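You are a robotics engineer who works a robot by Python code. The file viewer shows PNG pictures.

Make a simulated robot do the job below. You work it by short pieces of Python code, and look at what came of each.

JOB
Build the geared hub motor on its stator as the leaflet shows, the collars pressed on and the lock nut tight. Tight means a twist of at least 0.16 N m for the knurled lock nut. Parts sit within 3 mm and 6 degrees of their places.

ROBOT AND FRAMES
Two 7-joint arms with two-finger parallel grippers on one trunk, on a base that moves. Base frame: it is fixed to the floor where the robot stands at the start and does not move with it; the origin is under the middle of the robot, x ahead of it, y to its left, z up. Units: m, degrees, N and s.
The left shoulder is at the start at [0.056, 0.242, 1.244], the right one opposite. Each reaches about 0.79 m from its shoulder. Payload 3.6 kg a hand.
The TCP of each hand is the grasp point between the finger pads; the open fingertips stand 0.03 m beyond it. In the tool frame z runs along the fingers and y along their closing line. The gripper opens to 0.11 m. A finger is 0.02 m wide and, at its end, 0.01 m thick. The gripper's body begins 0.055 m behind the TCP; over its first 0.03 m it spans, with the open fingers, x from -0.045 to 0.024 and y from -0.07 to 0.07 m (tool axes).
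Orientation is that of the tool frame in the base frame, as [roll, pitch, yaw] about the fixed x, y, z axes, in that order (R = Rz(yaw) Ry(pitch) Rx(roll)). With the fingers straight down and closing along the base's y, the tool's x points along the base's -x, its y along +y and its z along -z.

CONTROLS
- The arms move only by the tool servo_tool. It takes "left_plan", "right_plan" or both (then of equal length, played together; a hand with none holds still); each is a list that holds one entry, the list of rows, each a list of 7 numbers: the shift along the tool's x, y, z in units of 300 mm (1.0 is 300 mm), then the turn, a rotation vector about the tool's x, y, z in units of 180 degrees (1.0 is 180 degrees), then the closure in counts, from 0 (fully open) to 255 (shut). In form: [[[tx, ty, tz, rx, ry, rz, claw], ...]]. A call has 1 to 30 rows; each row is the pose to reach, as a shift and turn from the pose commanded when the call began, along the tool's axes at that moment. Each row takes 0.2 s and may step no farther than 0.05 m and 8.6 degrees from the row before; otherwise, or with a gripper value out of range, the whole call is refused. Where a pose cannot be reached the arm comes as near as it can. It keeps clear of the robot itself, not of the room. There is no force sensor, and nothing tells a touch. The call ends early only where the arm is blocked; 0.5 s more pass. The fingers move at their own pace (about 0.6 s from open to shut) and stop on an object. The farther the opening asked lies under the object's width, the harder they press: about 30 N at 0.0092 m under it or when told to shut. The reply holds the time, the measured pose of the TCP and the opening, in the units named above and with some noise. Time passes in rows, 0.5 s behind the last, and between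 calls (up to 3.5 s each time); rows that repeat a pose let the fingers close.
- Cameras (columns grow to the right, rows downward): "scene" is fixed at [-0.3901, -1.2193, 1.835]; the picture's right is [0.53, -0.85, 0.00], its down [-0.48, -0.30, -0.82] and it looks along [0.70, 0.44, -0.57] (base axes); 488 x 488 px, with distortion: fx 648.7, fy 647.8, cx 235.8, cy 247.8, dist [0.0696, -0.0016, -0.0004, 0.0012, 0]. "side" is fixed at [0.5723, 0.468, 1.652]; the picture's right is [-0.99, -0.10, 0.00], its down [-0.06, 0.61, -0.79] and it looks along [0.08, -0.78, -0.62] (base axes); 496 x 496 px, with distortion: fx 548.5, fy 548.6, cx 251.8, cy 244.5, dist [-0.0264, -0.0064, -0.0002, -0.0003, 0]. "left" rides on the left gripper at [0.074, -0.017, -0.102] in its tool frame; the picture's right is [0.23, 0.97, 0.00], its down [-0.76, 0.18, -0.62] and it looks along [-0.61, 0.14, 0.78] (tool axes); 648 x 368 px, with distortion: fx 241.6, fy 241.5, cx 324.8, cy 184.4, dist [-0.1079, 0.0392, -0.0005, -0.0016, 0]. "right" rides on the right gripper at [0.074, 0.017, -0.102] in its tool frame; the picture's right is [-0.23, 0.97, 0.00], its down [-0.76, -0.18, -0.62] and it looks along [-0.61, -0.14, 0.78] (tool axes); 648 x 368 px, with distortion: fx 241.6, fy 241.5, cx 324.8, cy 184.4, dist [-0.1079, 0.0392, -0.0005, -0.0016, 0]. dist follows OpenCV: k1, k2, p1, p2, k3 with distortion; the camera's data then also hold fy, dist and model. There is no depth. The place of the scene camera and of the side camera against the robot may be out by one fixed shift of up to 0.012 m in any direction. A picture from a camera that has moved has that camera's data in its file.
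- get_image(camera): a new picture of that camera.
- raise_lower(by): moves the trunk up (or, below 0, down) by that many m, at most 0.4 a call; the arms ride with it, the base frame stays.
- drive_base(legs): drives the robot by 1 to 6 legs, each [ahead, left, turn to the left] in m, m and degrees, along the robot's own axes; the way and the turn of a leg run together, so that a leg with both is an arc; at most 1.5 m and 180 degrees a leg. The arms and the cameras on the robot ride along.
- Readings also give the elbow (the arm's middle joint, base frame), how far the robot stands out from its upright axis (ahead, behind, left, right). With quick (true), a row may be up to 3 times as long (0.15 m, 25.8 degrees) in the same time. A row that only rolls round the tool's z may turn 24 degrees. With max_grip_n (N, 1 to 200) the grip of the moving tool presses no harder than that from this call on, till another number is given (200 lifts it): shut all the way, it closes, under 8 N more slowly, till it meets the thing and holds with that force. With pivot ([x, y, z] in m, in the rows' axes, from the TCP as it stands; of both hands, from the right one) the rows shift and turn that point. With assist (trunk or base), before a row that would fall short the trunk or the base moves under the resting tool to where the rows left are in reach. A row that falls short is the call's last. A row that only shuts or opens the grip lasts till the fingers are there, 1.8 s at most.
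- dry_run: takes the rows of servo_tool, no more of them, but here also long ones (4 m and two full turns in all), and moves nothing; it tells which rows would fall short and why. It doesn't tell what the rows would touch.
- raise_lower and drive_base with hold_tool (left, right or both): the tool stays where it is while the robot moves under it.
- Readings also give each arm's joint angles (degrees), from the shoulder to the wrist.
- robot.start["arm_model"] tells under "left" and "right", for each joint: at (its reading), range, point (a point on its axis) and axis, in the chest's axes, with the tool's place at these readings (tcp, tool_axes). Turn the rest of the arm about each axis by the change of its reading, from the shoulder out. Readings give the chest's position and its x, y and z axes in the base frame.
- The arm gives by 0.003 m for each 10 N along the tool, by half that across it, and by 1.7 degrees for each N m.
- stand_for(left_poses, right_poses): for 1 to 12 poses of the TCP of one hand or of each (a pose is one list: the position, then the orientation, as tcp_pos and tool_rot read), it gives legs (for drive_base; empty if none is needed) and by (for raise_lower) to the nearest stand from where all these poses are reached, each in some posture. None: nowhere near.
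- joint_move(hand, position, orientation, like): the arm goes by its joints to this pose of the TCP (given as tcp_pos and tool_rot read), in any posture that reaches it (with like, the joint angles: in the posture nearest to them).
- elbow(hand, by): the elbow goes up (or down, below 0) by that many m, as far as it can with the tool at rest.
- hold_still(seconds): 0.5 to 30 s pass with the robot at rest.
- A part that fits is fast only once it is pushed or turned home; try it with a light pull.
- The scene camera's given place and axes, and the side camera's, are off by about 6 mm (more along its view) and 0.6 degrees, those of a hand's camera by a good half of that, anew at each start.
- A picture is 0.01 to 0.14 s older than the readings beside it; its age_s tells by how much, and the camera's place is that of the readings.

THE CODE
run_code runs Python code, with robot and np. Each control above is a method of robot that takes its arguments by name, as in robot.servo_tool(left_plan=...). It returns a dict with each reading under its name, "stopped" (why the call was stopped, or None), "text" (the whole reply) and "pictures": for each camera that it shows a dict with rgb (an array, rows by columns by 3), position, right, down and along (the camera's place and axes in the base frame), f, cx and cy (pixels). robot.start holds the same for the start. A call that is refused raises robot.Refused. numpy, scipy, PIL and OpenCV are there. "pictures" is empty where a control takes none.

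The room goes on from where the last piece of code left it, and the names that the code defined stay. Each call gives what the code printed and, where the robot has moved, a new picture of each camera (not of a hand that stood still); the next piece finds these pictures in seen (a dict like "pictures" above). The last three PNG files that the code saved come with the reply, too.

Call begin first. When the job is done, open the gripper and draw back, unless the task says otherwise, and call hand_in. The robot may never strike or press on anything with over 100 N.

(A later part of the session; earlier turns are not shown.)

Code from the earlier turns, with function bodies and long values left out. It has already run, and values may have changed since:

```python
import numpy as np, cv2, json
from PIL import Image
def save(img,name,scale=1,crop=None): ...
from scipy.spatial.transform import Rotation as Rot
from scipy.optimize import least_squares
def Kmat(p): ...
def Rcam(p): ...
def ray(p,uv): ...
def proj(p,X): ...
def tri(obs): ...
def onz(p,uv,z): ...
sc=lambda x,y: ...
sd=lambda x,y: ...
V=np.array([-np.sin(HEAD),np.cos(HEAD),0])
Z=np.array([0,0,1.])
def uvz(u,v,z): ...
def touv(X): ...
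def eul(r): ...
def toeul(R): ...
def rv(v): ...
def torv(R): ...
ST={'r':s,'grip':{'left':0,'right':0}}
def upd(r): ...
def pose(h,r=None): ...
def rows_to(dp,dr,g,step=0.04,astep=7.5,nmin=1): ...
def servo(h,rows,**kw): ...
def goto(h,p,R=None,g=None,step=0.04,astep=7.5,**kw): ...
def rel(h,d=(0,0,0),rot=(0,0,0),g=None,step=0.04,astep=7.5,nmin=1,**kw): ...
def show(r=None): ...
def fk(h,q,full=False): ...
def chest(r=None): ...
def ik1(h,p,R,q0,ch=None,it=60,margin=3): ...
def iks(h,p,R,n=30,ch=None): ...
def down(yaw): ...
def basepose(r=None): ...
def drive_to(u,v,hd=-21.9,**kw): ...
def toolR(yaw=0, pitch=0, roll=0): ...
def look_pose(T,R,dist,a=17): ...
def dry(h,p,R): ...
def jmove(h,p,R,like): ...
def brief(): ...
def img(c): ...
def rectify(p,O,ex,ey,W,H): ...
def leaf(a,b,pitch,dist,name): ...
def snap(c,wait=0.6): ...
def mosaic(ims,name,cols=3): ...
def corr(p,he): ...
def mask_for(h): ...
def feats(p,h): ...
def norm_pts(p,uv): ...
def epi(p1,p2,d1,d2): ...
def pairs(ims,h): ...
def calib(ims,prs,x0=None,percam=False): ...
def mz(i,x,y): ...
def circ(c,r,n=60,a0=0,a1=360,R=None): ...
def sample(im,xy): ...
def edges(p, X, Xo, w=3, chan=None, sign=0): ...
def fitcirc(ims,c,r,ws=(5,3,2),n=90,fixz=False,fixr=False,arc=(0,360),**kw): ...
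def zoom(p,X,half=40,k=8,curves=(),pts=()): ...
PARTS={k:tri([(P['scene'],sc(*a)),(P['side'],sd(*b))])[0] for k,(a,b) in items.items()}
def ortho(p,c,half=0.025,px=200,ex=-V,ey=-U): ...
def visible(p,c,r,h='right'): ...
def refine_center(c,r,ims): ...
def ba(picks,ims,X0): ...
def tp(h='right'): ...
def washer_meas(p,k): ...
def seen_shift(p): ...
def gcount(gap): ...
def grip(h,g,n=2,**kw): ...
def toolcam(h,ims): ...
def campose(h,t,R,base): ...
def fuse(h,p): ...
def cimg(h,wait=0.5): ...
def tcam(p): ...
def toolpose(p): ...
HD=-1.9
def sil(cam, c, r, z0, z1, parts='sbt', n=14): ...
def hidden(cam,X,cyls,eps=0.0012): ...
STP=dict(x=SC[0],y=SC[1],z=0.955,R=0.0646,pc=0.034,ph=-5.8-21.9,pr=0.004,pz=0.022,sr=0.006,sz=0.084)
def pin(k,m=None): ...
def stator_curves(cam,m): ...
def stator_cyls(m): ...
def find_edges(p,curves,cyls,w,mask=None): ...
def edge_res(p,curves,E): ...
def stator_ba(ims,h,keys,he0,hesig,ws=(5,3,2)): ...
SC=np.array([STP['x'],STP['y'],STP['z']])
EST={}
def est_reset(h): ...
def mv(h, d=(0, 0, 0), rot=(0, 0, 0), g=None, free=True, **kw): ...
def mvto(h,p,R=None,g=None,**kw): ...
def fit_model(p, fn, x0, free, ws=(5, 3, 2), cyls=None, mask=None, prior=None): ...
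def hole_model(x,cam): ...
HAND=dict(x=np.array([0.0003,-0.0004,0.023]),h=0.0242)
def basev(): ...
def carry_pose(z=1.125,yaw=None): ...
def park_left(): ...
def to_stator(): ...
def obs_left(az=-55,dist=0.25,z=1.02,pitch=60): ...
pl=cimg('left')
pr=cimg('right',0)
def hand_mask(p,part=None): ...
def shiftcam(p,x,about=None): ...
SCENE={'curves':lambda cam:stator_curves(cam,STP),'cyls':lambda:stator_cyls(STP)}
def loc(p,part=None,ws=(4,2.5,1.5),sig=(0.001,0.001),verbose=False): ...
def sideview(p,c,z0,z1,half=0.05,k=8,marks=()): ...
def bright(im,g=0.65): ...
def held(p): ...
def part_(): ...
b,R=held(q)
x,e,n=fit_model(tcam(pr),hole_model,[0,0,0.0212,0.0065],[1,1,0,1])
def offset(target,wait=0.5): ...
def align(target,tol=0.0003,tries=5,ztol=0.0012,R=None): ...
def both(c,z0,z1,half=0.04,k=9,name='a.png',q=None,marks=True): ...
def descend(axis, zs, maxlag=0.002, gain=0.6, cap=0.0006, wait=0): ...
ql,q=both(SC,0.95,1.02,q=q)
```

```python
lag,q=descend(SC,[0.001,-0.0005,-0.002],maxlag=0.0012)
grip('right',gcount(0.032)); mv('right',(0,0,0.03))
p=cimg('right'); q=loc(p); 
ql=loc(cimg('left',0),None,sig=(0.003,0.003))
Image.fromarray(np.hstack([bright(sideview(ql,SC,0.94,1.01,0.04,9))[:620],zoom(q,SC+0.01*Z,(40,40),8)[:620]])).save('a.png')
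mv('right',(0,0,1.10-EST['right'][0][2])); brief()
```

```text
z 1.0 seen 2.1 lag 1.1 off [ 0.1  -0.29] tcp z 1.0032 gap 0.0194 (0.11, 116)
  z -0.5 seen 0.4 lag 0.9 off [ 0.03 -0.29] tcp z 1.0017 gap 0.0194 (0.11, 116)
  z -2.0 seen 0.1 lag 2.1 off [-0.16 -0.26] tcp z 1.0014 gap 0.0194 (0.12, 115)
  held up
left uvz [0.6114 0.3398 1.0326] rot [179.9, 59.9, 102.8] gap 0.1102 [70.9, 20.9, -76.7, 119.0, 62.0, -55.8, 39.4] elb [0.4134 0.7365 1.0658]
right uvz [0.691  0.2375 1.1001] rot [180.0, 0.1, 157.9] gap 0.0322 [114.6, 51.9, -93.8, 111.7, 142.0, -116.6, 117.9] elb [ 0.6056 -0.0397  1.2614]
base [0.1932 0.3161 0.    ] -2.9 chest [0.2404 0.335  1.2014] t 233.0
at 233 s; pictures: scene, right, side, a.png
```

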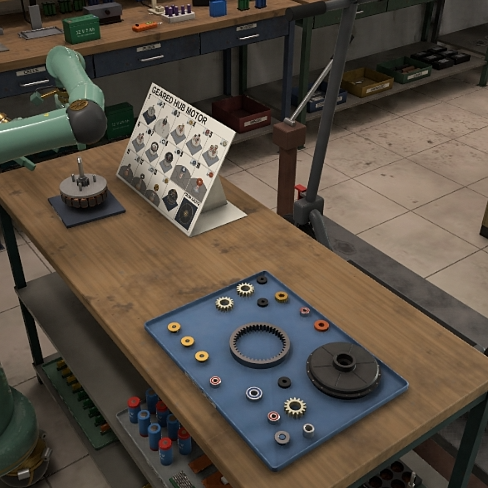

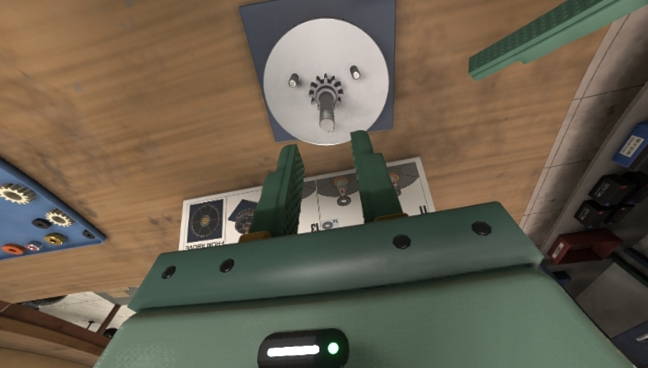

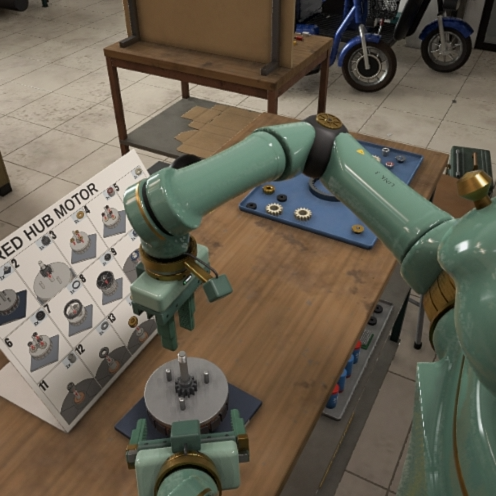

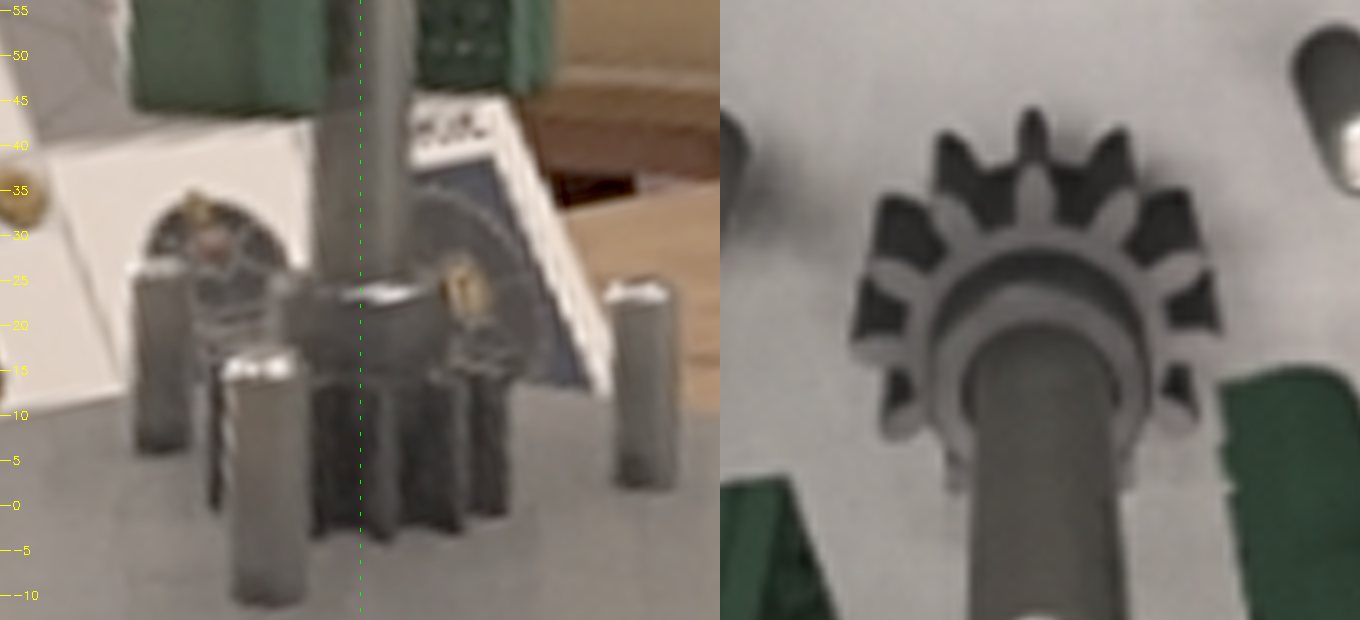

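```python
STACK={'A':[],'B':[],'C':[],'S':[(0.0175,0,0.016),(0.010,0.016,0.026)]}
def scene_curves(cam):
    m=STP;c=SC; out=[('plate',circ(c,m['R'],120),circ(c,m['R']+.001,120))]
    for k in 'ABC':
        z0=max([0]+[s_[2] for s_ in STACK[k]])
        if z0<0.012: out+=[(k,)+x for x in sil(cam,pin(k),m['pr'],m['z']+z0+0.002,m['z']+m['pz']-0.004,'s',8)]
        if z0==0: out+=[(k,)+x for x in sil(cam,pin(k),m['pr'],m['z'],m['z']+m['pz'],'b',8)]
    out+=[('S',)+x for x in sil(cam,c,m['sr'],m['z']+0.03,m['z']+m['sz']-0.018,'s',20)]
    return out
def scene_cyls():
    d=stator_cyls(STP)
    for k in STACK:
        for i,(r_,z0,z1) in enumerate(STACK[k]): d[k+str(i)]=(SC if k=='S' else pin(k),r_,SC[2]+z0,SC[2]+z1)
    return d
SCENE.update(curves=scene_curves,cyls=scene_cyls)
q=loc(cimg('right',0),verbose=True)
def to_tray(v=-0.35):
    park_left(); carry_pose(); r=drive_to(0.19,v,HD); est_reset('right')
to_tray(-0.38)
IM=[]
for k,yaw,pitch,z in (('w2',90,30,0.955),('w2',90,0,0.955),('w2',0,0,0.955),('w1',0,0,0.955)):
    r=goto('right',np.r_[PARTS[k][:2],z]-0.05*np.sin(np.radians(pitch))*V*2,toolR(yaw,pitch),g=gcount(0.05)); IM.append(cimg('right'))
brief()
for k in('w1','w2','w3'):
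    x,e,n=fitcirc([p for p in IM if visible(p,PARTS[k],0.014)],PARTS[k],0.014,chan=(1,0.3,-1),sign=-1); print(k,touv(x[:3]),x[3],e,n)
mosaic([zoom(p,PARTS['w2'],(60,40),6) for p in IM],'a.png',2)
```

```text
loc [-0.6179  0.3528 -0.4175  0.6999  0.1089  0.017 ] (0.12, 180)
base uv [ 0.176  -0.3719  0.    ] -3.4
left uvz [ 0.501  -0.0439  1.1584] rot [180.0, 35.1, 132.9] gap 0.1102 [102.2, 69.2, -68.4, 133.3, 121.9, -89.3, 49.6] elb [0.2046 0.1867 1.2184]
right uvz [ 0.6126 -0.3553  0.9546] rot [179.9, 0.1, 157.7] gap 0.0502 [98.1, 35.1, -100.5, 115.0, 114.9, -96.5, 128.4] elb [ 0.6255 -0.6418  1.197 ]
base [ 0.1759 -0.3717  0.    ] -3.4 chest [ 0.2226 -0.3555  1.201 ] t 251.9
w1 [ 0.6124 -0.3553  0.8959] 0.01387162875356449 0.27788938977985 270
w2 [ 0.6116 -0.4105  0.8956] 0.013910074349400042 0.2660592893250029 348
w3 [ 0.6109 -0.4658  0.896 ] 0.013831324196072555 0.1840428029019323 256
at 252 s; pictures: scene, right, left, side, a.png
```

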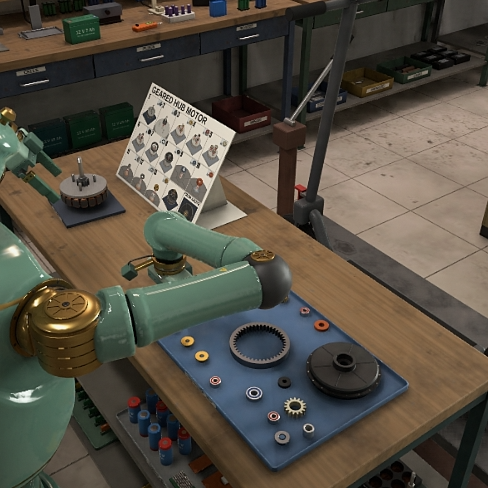

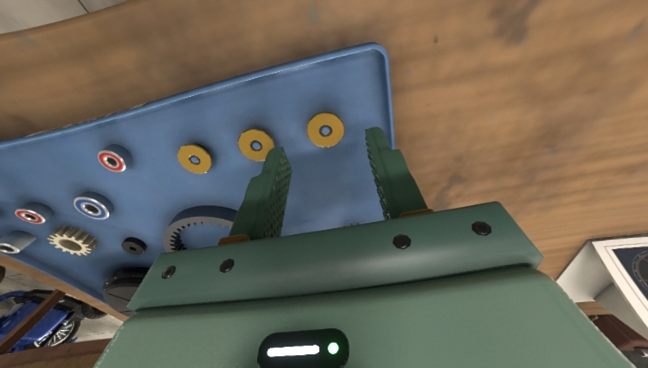

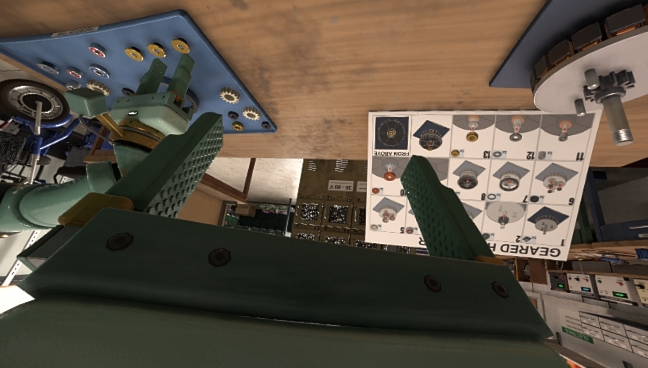

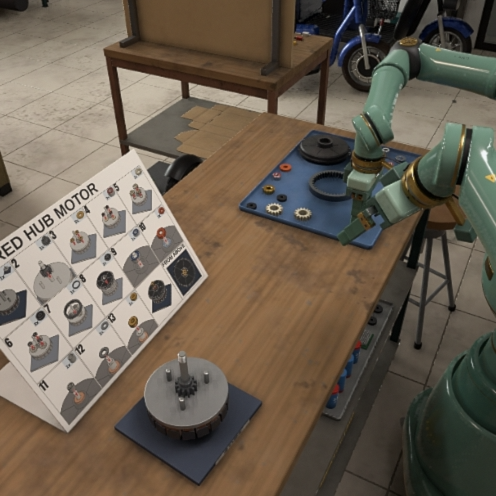

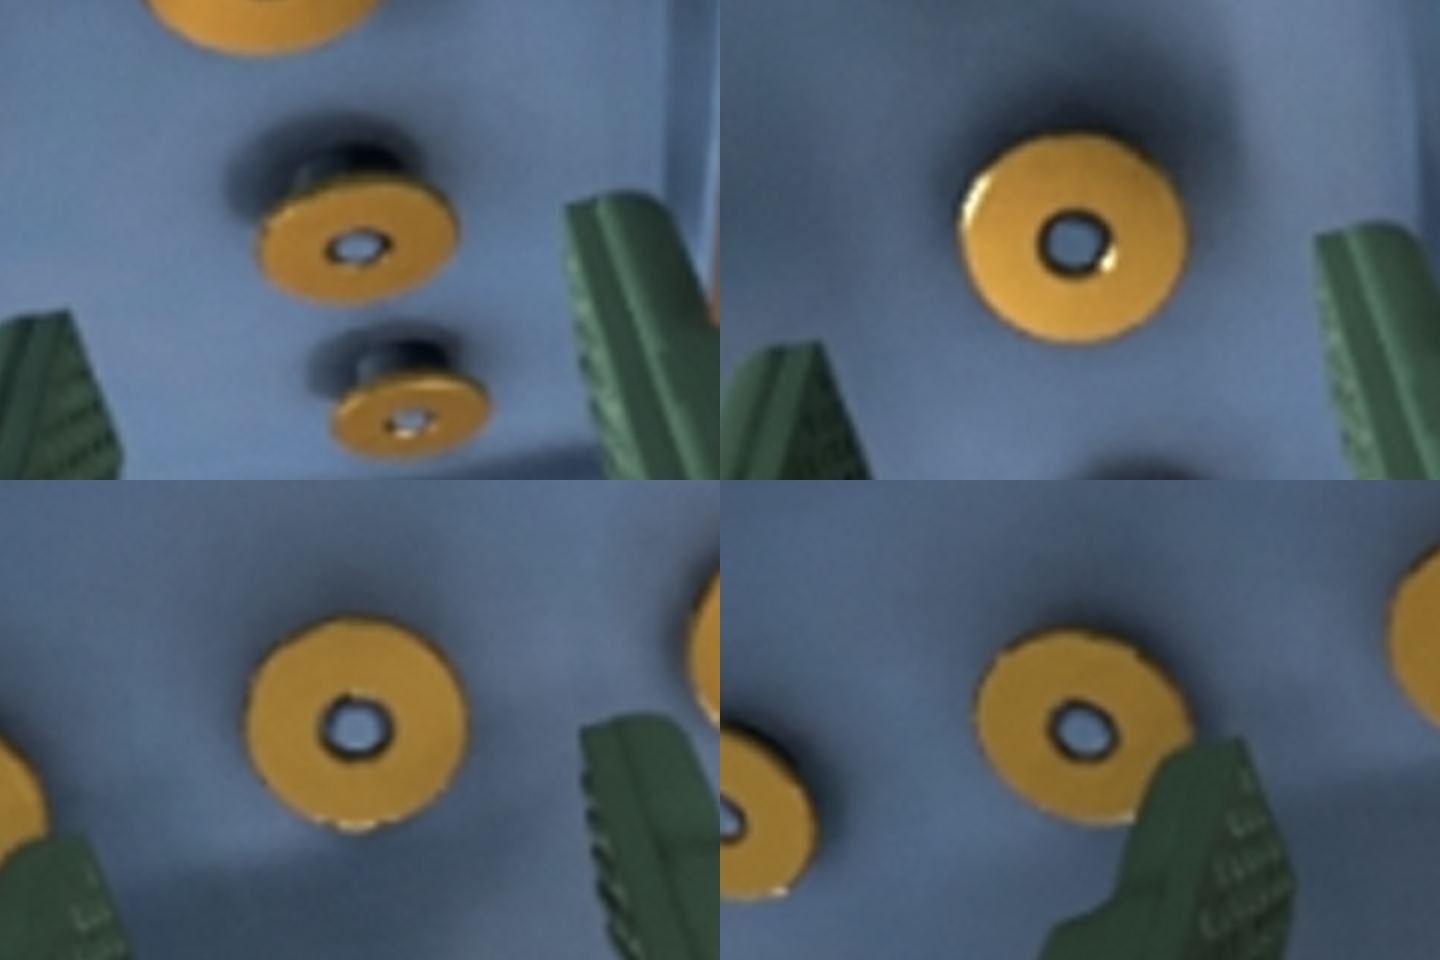

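```python
def ringmodel(rings):
    # rings: (radius, depth below the top, options[, arc]) ; x = centre of the top face, scale
    def fn(x,cam):
        out=[]; up=np.sign(cam[2]-x[2]); d=cam[:2]-x[:2]; ph=np.degrees(np.arctan2(d[1],d[0]))
        for r_,dz,opt,*arc in rings:
            a=(ph+arc[0][0],ph+arc[0][1]) if arc else (0,360); c=x[:3]-np.array([0,0,up*dz]); n=max(14,int((a[1]-a[0])/360*r_*4500))
            out.append(('p',circ(c,r_*x[3],n,*a),circ(c,r_*x[3]+.0005,n,*a),opt))
        return out
    return fn
Y_=(1,0.3,-1)
MOD={'w':dict(fn=ringmodel([(0.0139,0,dict(chan=Y_,sign=-1)),(0.0047,0,dict(chan=Y_,sign=1))]),r=0.014,h=0.002,top=0.896,tz=0.024,N=12)}
def meas_part(p,m,c,ws=(7,4,2)):
    x,e,n=fit_model(p,m['fn'],np.r_[c[:2],m['top'],1.0],[1,1,0,0],ws=ws,mask=hand_mask(p)); 
    x2,e2,n=fit_model(p,m['fn'],x,[1,1,0,1],ws=(2,),mask=hand_mask(p)); return x2,e2,n
def meas_hand(p,m,x0,ws=(4,2.5,1.5),freez=False):
    q=tcam(p); g=p['rd']['right_finger_gap']/2; mk=np.full((368,648),255,np.uint8)
    for sg in(-1,1): cv2.fillConvexPoly(mk,cv2.convexHull(proj(q,[[x,sg*y,z] for x in(-0.011,0.012) for y in(g-0.0005,g+0.012) for z in(x0[2]+0.0005,-0.02)]).round().astype(np.int32)),0)
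    return fit_model(q,m['fn'],np.r_[x0[:3],1.0],[1,1,freez,not freez],ws=ws,mask=mk)
def approach(k,m,yaw,extra=0.014):
    c=PARTS[k]; zt=m['top']+m['tz']
    if np.linalg.norm((pose('right')[0]-c)[:2])>0.02 and pose('right')[0][2]<0.985: mv('right',(0,0,0.99-pose('right')[0][2]))
    goto('right',np.r_[c[:2],0.99],toolR(yaw,0),g=gcount(2*m['r']+extra),astep=8); est_reset('right')
    for z in (zt+0.03,zt+0.014,zt,zt):
        if z!=zt+0.03:
            if z==zt and zlast==zt and np.linalg.norm(d[:2])<0.0005: break
            mv('right',[d[0],d[1],z-EST['right'][0][2]])
        else: mvto('right',np.r_[c[:2],z],toolR(yaw,0))
        zlast=z; p=cimg('right'); x,e,n=meas_part(p,m,c); c=x[:3]; t,R=toolpose(p); d=c-(t+R@[0,0,m['tz']]); 
        EST['right'][0][2]+=(t[2]-EST['right'][0][2])*0.3
        print('  part',touv(c),'scale',round(x[3],3),'fit',round(e,2),n,'off',(touv(d)*1e3).round(1))
        if e>0.5 or abs(x[3]-1)>0.06: save(zoom(p,c,50,8,[np.concatenate([a[1] for a in m['fn'](x,p['position'])])]),'a.png'); raise RuntimeError('poor fit')
    PARTS[k][:2]=c[:2]; return p,x
def take(k,m,lift=0.05):
    ztop=EST['right'][0][2]-m['top']
    grip('right',255,2,max_grip_n=m['N']); upd(robot.hold_still(seconds=1.0)); g0=ST['r']['right_finger_gap']
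    mv('right',(0,0,0.012),step=0.004); mv('right',(0,0,lift-0.012)); p=cimg('right')
    x,e,n=meas_hand(p,m,[0,0,ztop]); xz,ez,_=meas_hand(p,m,x,ws=(2,),freez=True)
    print('  gap',g0,ST['r']['right_finger_gap'],'in hand',x*[1e3,1e3,1e3,1],round(e,2),n,'free z',xz[:3]*1e3,round(ez,2))
    HAND.update(x=x[:3].copy(),xz=xz[:3].copy(),h=m['h'],r=m['r'],m=m); q=tcam(p)
    return zoom(q,x[:3],40,8,[np.concatenate([a[1] for a in m['fn'](x,q['position'])])])
p,x=approach('w1',MOD['w'],0)
a=zoom(p,x[:3],40,8); b=take('w1',MOD['w']); mosaic([a,b],'a.png',2)
```

```text
part [ 0.6108 -0.3561  0.896 ] scale 0.991 fit 0.12 83 off [  0.4   0.6 -29.7]
  part [ 0.6123 -0.3556  0.896 ] scale 0.992 fit 0.15 83 off [ -0.1  -1.3 -13.6]
  part [ 0.6121 -0.3554  0.896 ] scale 0.994 fit 0.23 83 off [0.9 0.4 0.7]
  part [ 0.612  -0.3551  0.896 ] scale 0.993 fit 0.3 83 off [0.3 0.2 0.4]
  gap 0.0271 0.0271 in hand [ 0.1305 -0.3972 23.7694  1.0067] 0.17 65 free z [ 0.617  -0.2814 22.9521] 0.19
at 262 s; pictures: scene, right, side, a.png
```

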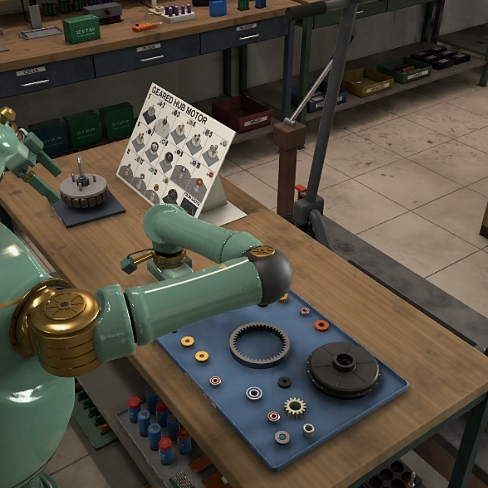

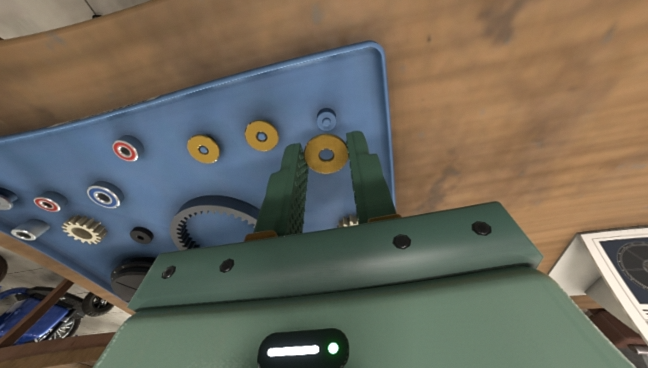

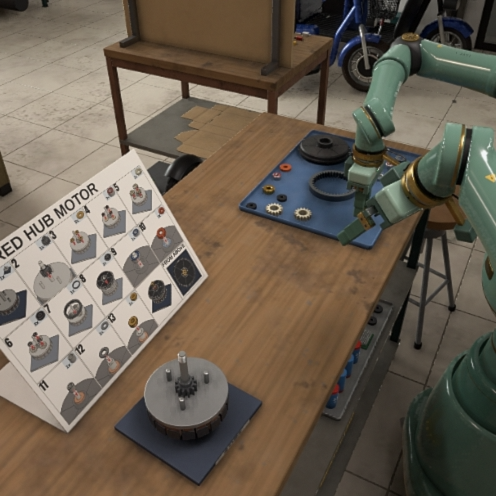

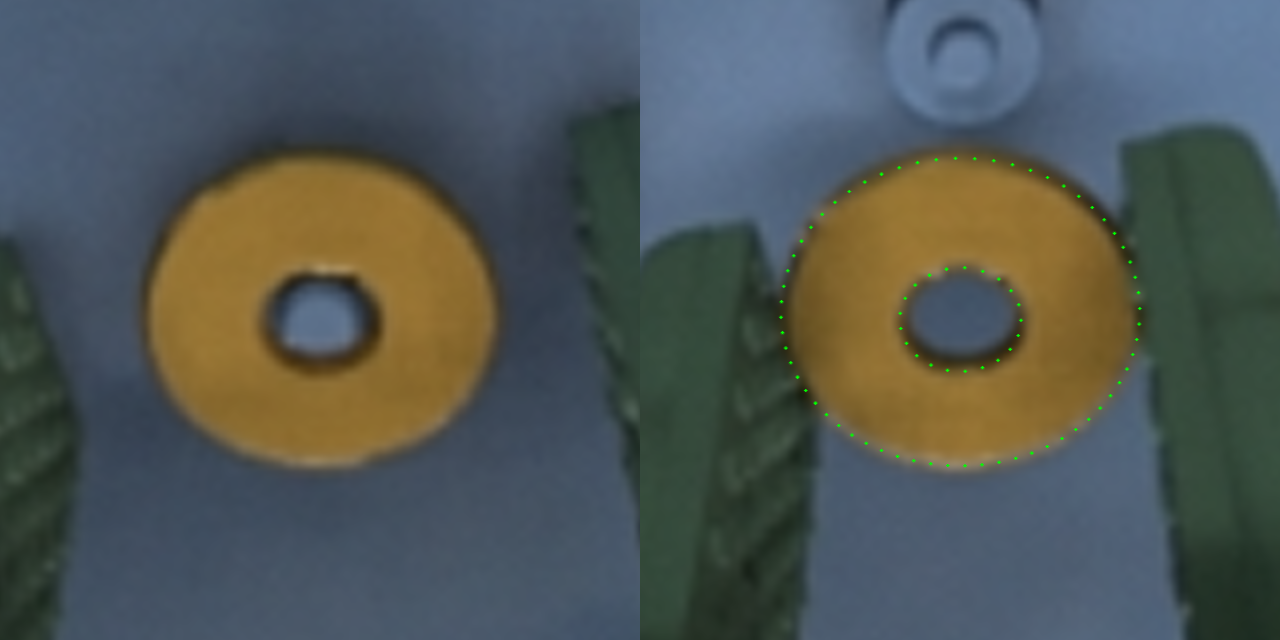

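```python
PYAW={'A':54,'B':102,'C':-18}
def bring(target,yaw,zb,left=True):
    # carry the held part to the stator and hover with its bottom zb above the plate
    carry_pose(); to_stator()
    R=toolR(yaw,0); lever=R@(HAND['x']+[0,0,HAND['h']])
    mvto('right',np.r_[(target-lever)[:2],1.125],R,astep=8)
    if left: obs_left()
    mvto('right',np.r_[target[:2],SC[2]+zb]-lever,R)
    p=cimg('right'); x,e,n=meas_hand(p,HAND['m'],HAND['x']); print('  in hand now',x*[1e3,1e3,1e3,1],round(e,2),'gap',ST['r']['right_finger_gap']); return x
HAND['x']=(HAND['x']+HAND['xz'])/2
bring(pin('A'),54,0.04)
d,q=align(pin('A')+0.025*Z)
ql,q=both(pin('A'),0.945,1.015,q=q); brief()
```

```text
base uv [0.1914 0.3419 0.    ] -3.8
  in hand now [ 0.0829 -0.2193 23.3608  0.9822] 0.07 gap 0.0271
  off uvz mm [  1.1   -0.23 -15.48] tilt [0.2  0.11] (0.19, 127)
  off uvz mm [ 0.53 -0.52 -0.17] tilt [0.18 0.08] (0.19, 93)
  off uvz mm [-0.02  0.28 -0.28] tilt [0.22 0.12] (0.14, 93)
left uvz [0.6186 0.3425 1.0331] rot [180.0, 60.2, 103.2] gap 0.1102 [72.6, 17.1, -77.2, 115.4, 61.5, -56.0, 40.7] elb [0.4201 0.7391 1.0677]
right uvz [0.6666 0.2117 1.0057] rot [-179.8, -0.1, -148.0] gap 0.0271 [94.4, 62.2, -85.1, 121.2, 126.4, -113.1, 60.5] elb [ 0.5751 -0.0632  1.1864]
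base [0.1914 0.3415 0.    ] -3.8 chest [0.2338 0.3555 1.1955] t 278.0
at 278 s; pictures: scene, right, left, side, a.png
```

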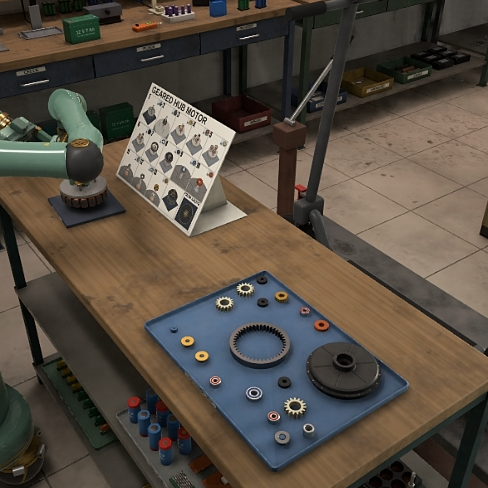

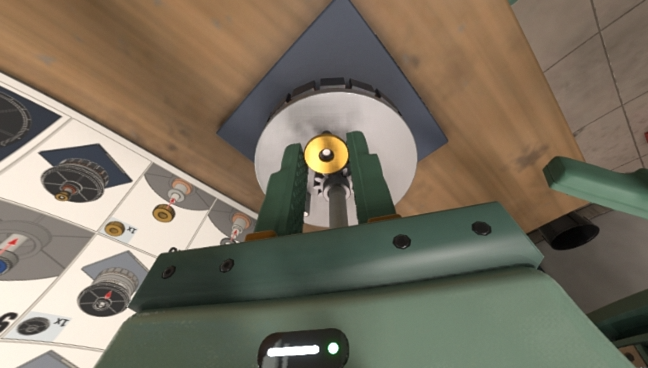

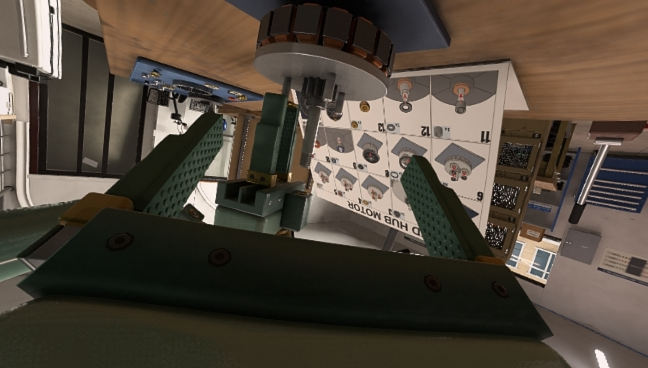

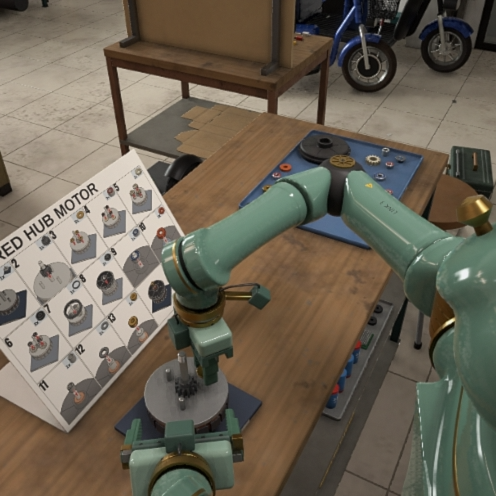

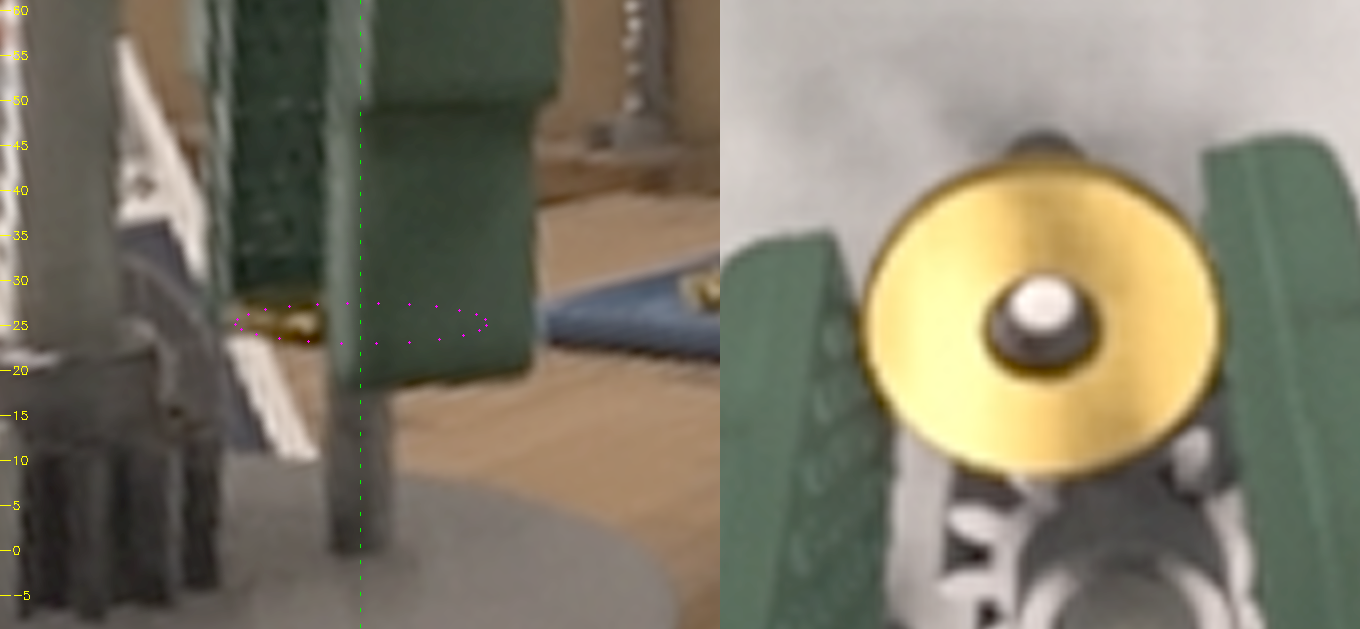

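```python
def descend(axis,zs,maxlag=0.002,budget=0.0012,wait=0,dead=0.00035):
    d,q=offset(np.r_[axis[:2],SC[2]],wait); zc=-d[2]; lag=0; tot=np.zeros(2)
    for z in zs:
        c=d[:2]*0.6 if np.linalg.norm(d[:2])>dead else np.zeros(2); new=tot+c; nn=np.linalg.norm(new)
        if nn>budget: new*=budget/nn
        c=new-tot; tot=new
        mv('right',[c[0],c[1],z-zc],step=0.005,nmin=2); zc=z
        d,q=offset(np.r_[axis[:2],SC[2]],wait); lag=-d[2]-z
        sl=''
        if HAND.get('m') and HAND['m'].get('track',True):
            x,e,n=meas_hand(q,HAND['m'],HAND['x'],ws=(3,1.5)); sl=f'in hand {((x[:2]-HAND["x"][:2])*1e3).round(1)} {x[3]:.3f} {e:.2f}'
        print(f'  z {z*1e3:.1f} seen {-d[2]*1e3:.1f} lag {lag*1e3:.1f} off',(touv(d)[:2]*1e3).round(2),'gap',ST['r']['right_finger_gap'],q['fit'],sl)
        if lag>maxlag: print('  held up'); break
    return lag,q
lag,q=descend(pin('A'),[0.023,0.021,0.019,0.016,0.012,0.008])
ql,q=both(pin('A'),0.945,1.015,q=q)
```

```text
z 23.0 seen 23.0 lag 0.0 off [-0.17  1.29] gap 0.0271 (0.16, 90) in hand [-0.2  0.2] 0.986 0.12
  z 21.0 seen 20.2 lag -0.8 off [0.41 0.02] gap 0.0271 (0.18, 87) in hand [-0.3  0.1] 0.990 0.15
  z 19.0 seen 18.2 lag -0.8 off [-0.35 -0.  ] gap 0.0271 (0.16, 86) in hand [-0.3  0.1] 0.991 0.19
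  z 16.0 seen 15.5 lag -0.5 off [-0.41  0.09] gap 0.0271 (0.19, 84) in hand [-0.2  0.1] 0.990 0.16
  z 12.0 seen 11.6 lag -0.4 off [-0.48  0.08] gap 0.0271 (0.16, 80) in hand [-0.2  0.1] 0.990 0.14
  z 8.0 seen 7.0 lag -1.0 off [-0.37  0.28] gap 0.0271 (0.15, 73) in hand [-0.3  0.1] 0.994 0.23
at 282 s; pictures: scene, right, side, a.png
```

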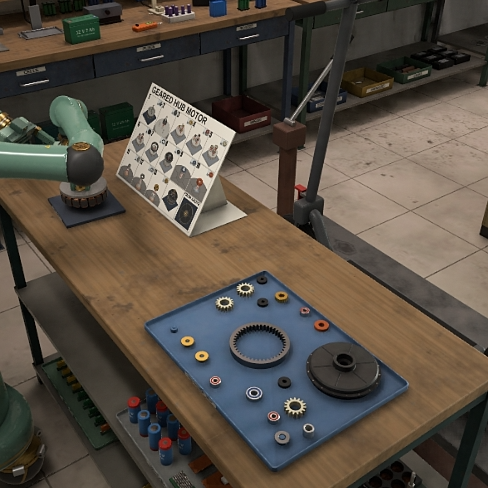

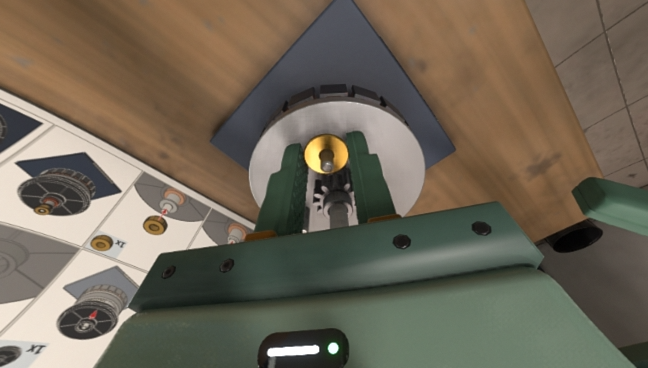

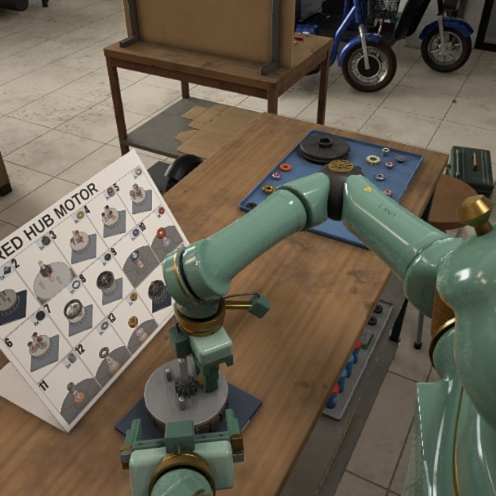

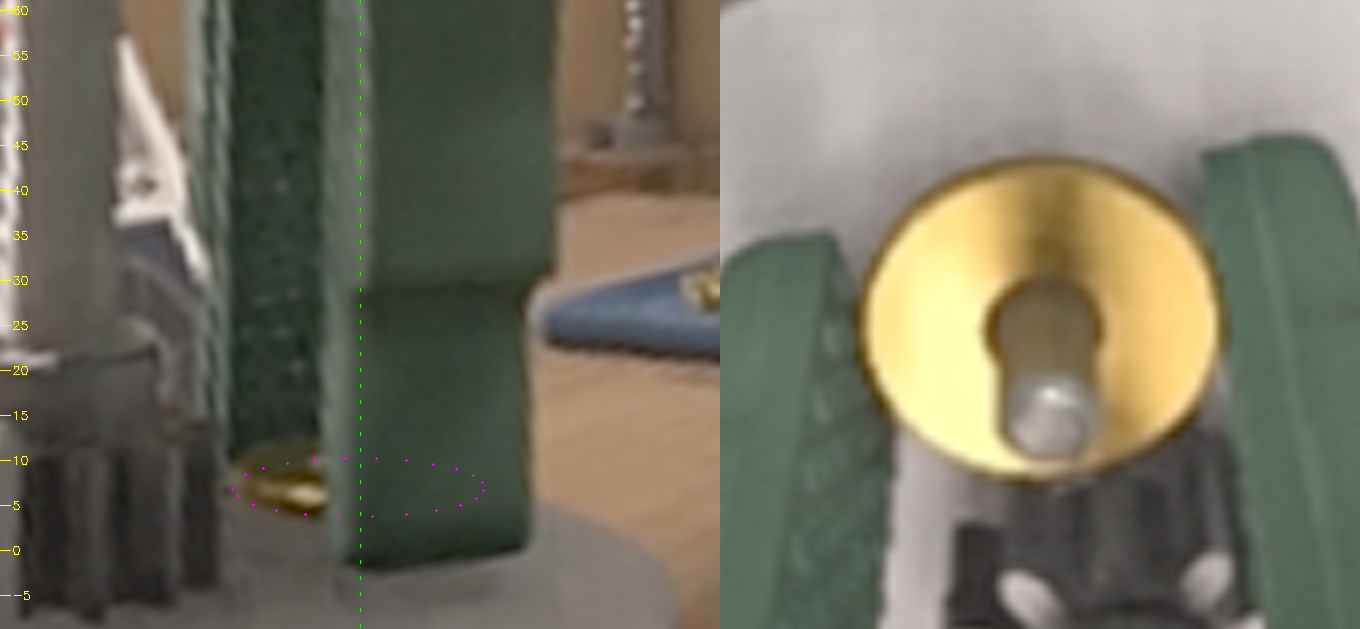

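```python
def release(c,open_by=0.008,up=0.035,z0=None,z1=None,name='a.png',final=1.10):
    g=ST['r']['right_finger_gap']; grip('right',gcount(g+open_by)); upd(robot.hold_still(seconds=0.5))
    mv('right',(0,0,0.012),step=0.006); mv('right',(0,0,up-0.012))
    q=loc(cimg('right')); ql=loc(cimg('left',0),None,sig=(0.003,0.003)); z0=z0 or 0.94; z1=z1 or z0+0.07
    a=bright(sideview(ql,c,z0,z1,0.04,9)); b=bright(zoom(q,np.r_[c[:2],z0+0.02],(45,40),8),0.8); H=min(len(a),len(b))
    Image.fromarray(np.hstack([a[:H],b[:H]])).save(name)
    mv('right',(0,0,max(final,EST['right'][0][2])-EST['right'][0][2])); return q,ql
q,ql=release(pin('A')); STACK['A'].append((0.014,0,0.002))
```

```text
at 286 s; pictures: scene, right, side, a.png
```

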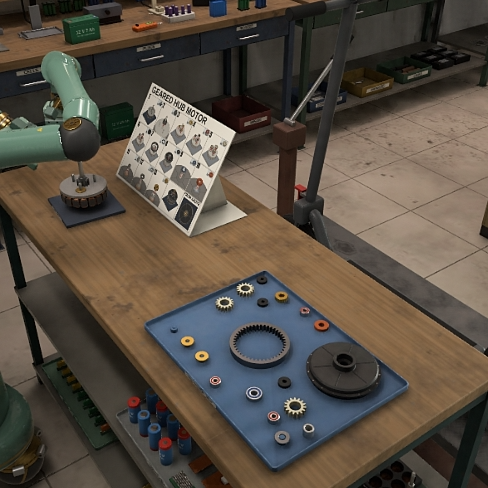

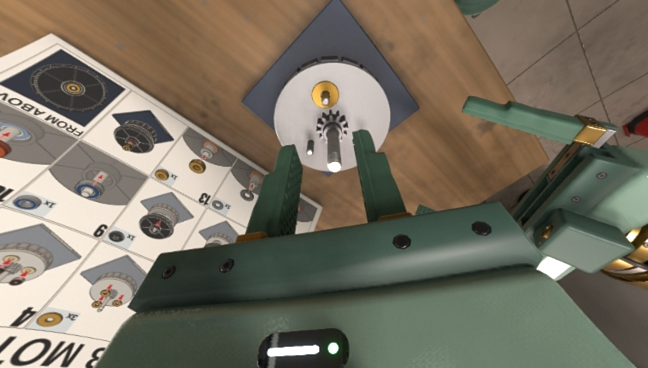

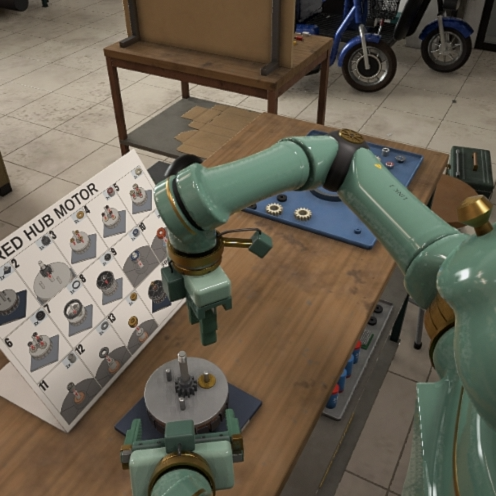

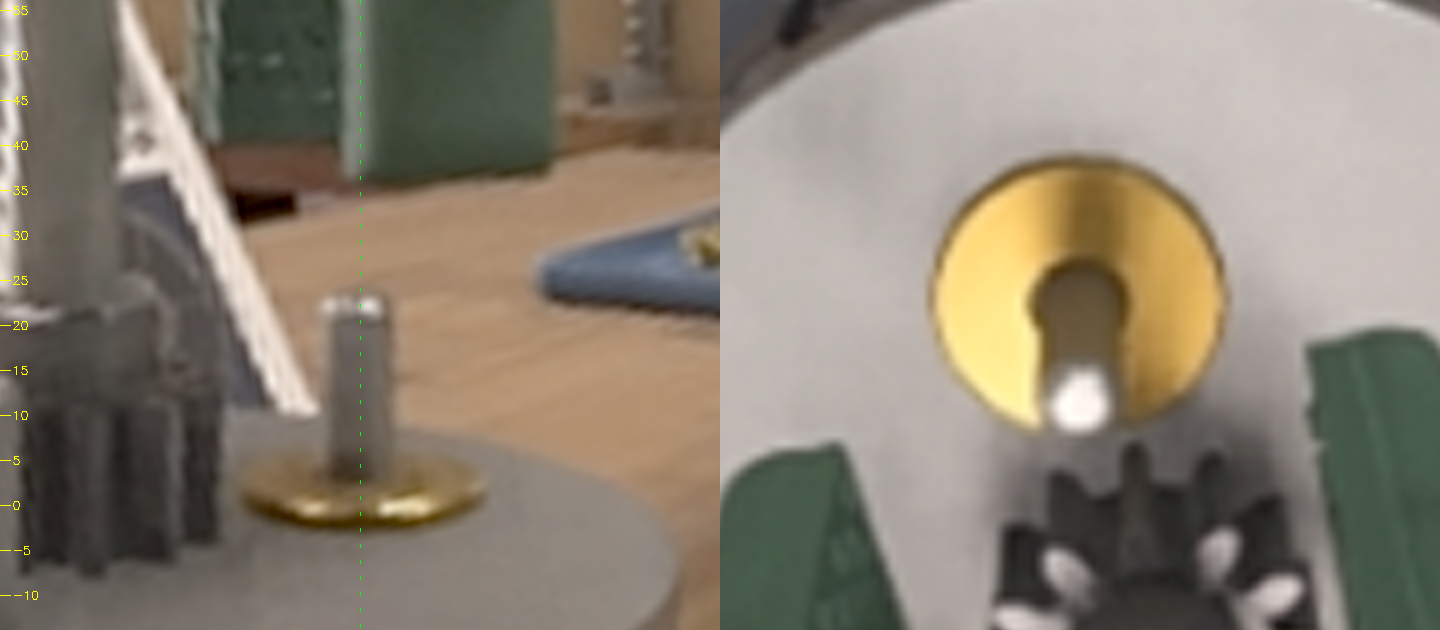

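```python
to_tray(-0.38)
p,x=approach('w2',MOD['w'],0); b=take('w2',MOD['w']); save(b,'b.png')
HAND['x']=(HAND['x']+HAND['xz'])/2
bring(pin('B'),PYAW['B'],0.04)
d,q=align(pin('B')+0.025*Z)
ql,q=both(pin('B'),0.945,1.015,q=q); brief()
```

```text
base uv [ 0.1858 -0.3717  0.    ] -1.3
  part [ 0.6113 -0.4099  0.896 ] scale 0.99 fit 0.14 83 off [  0.9   0.8 -29.3]
  part [ 0.6108 -0.4103  0.896 ] scale 0.994 fit 0.22 83 off [  0.4   0.4 -14.5]
  part [ 0.6113 -0.4102  0.896 ] scale 0.996 fit 0.2 83 off [ 1.3 -0.4 -1.2]
  part [ 0.6105 -0.4112  0.896 ] scale 0.994 fit 0.23 83 off [-1.8 -0.1  0.9]
  gap 0.0269 0.0269 in hand [ 1.121  -0.3842 23.5257  1.0097] 0.21 63 free z [ 1.7636 -0.2623 22.4209] 0.23
base uv [0.1935 0.3302 0.    ] -1.7
  in hand now [ 1.7499 -0.506  22.9733  0.9974] 0.4 gap 0.0269
  off uvz mm [  0.23  -0.84 -14.7 ] tilt [0.06 0.02] (0.17, 151)
  off uvz mm [-0.15  1.37 -0.45] tilt [ 0.11 -0.11] (0.13, 128)
  off uvz mm [ 0.17 -0.48 -0.43] tilt [ 0.06 -0.11] (0.15, 132)
  off uvz mm [0.22 0.26 0.16] tilt [ 0.1  -0.12] (0.14, 129)
  off uvz mm [-0.27  0.15 -0.33] tilt [ 0.09 -0.1 ] (0.14, 132)
left uvz [0.6148 0.3403 1.0318] rot [179.8, 60.1, 102.8] gap 0.1102 [71.0, 17.2, -78.2, 116.1, 61.0, -54.8, 38.9] elb [0.4126 0.738  1.0709]
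right uvz [0.6727 0.2716 1.0051] rot [179.8, -0.1, -100.1] gap 0.0269 [82.0, 51.1, -72.4, 118.0, 126.7, -123.3, 26.1] elb [ 0.6188 -0.0115  1.1512]
base [0.1935 0.33   0.    ] -1.7 chest [0.2425 0.3481 1.2036] t 324.6
at 325 s; pictures: scene, right, left, side, b.png, a.png
```

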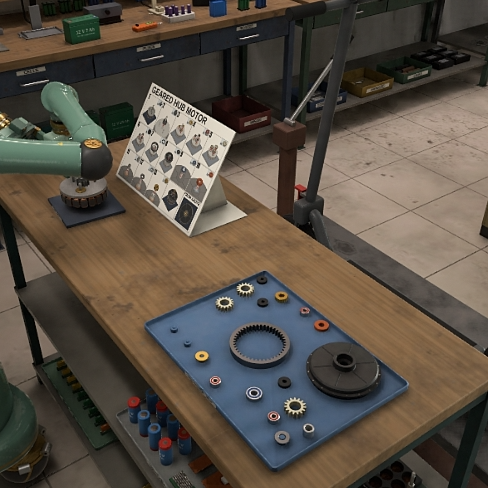

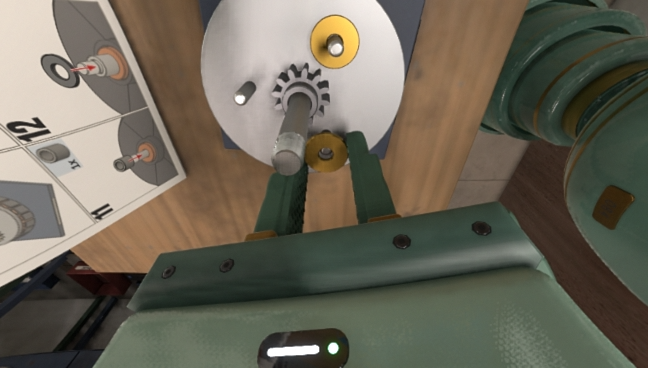

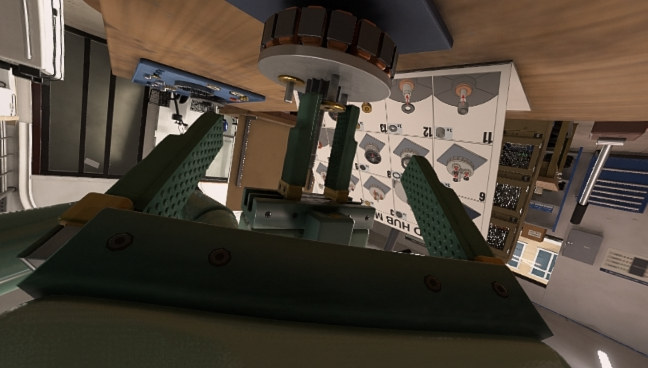

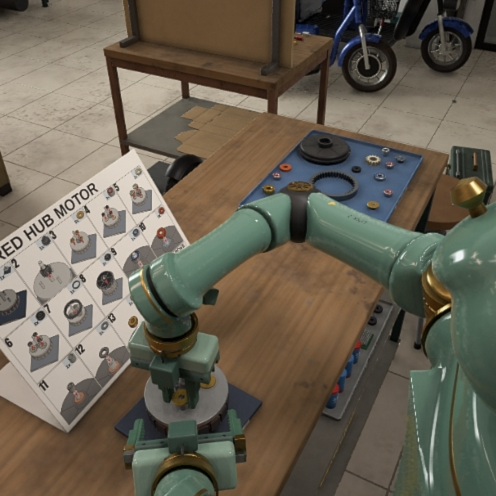

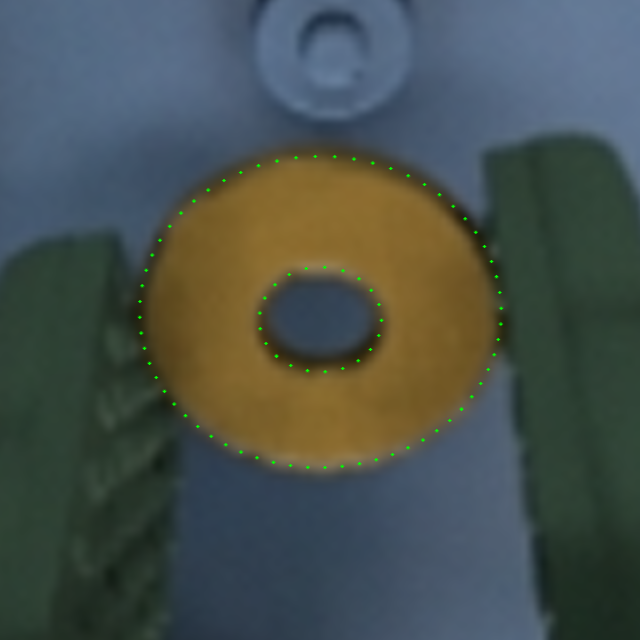

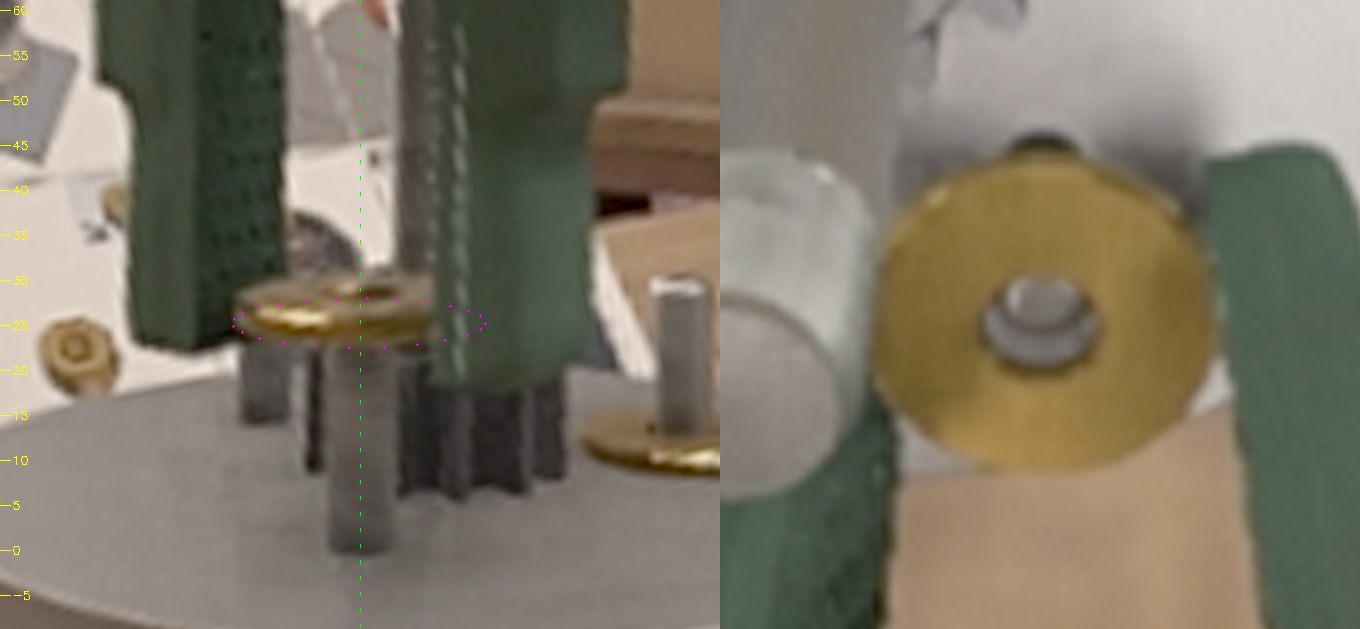

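```python
lag,q=descend(pin('B'),[0.023,0.021,0.019,0.016,0.012,0.008])
if lag<0.002:
    q,ql=release(pin('B')); STACK['B'].append((0.014,0,0.003))
else: ql,q=both(pin('B'),0.945,1.015,q=q)
```

```text
z 23.0 seen 23.7 lag 0.7 off [-0.09 -0.48] gap 0.0269 (0.16, 134) in hand [0.3 0. ] 1.000 0.24
  z 21.0 seen 21.6 lag 0.6 off [ 0.09 -0.42] gap 0.0269 (0.14, 131) in hand [ 0.5 -0.1] 0.989 0.22
  z 19.0 seen 19.7 lag 0.7 off [ 0.32 -0.26] gap 0.0269 (0.13, 127) in hand [ 0.3 -0.2] 0.994 0.19
  z 16.0 seen 16.0 lag 0.0 off [-0.39 -0.36] gap 0.0269 (0.15, 131) in hand [ 0.1 -0.1] 0.998 0.24
  z 12.0 seen 11.5 lag -0.5 off [-0.11  0.44] gap 0.0269 (0.13, 131) in hand [-0.1 -0. ] 0.992 0.18
  z 8.0 seen 7.7 lag -0.3 off [-0.37  0.28] gap 0.0269 (0.14, 127) in hand [-0.2  0.2] 0.992 0.29
at 333 s; pictures: scene, right, side, a.png
```

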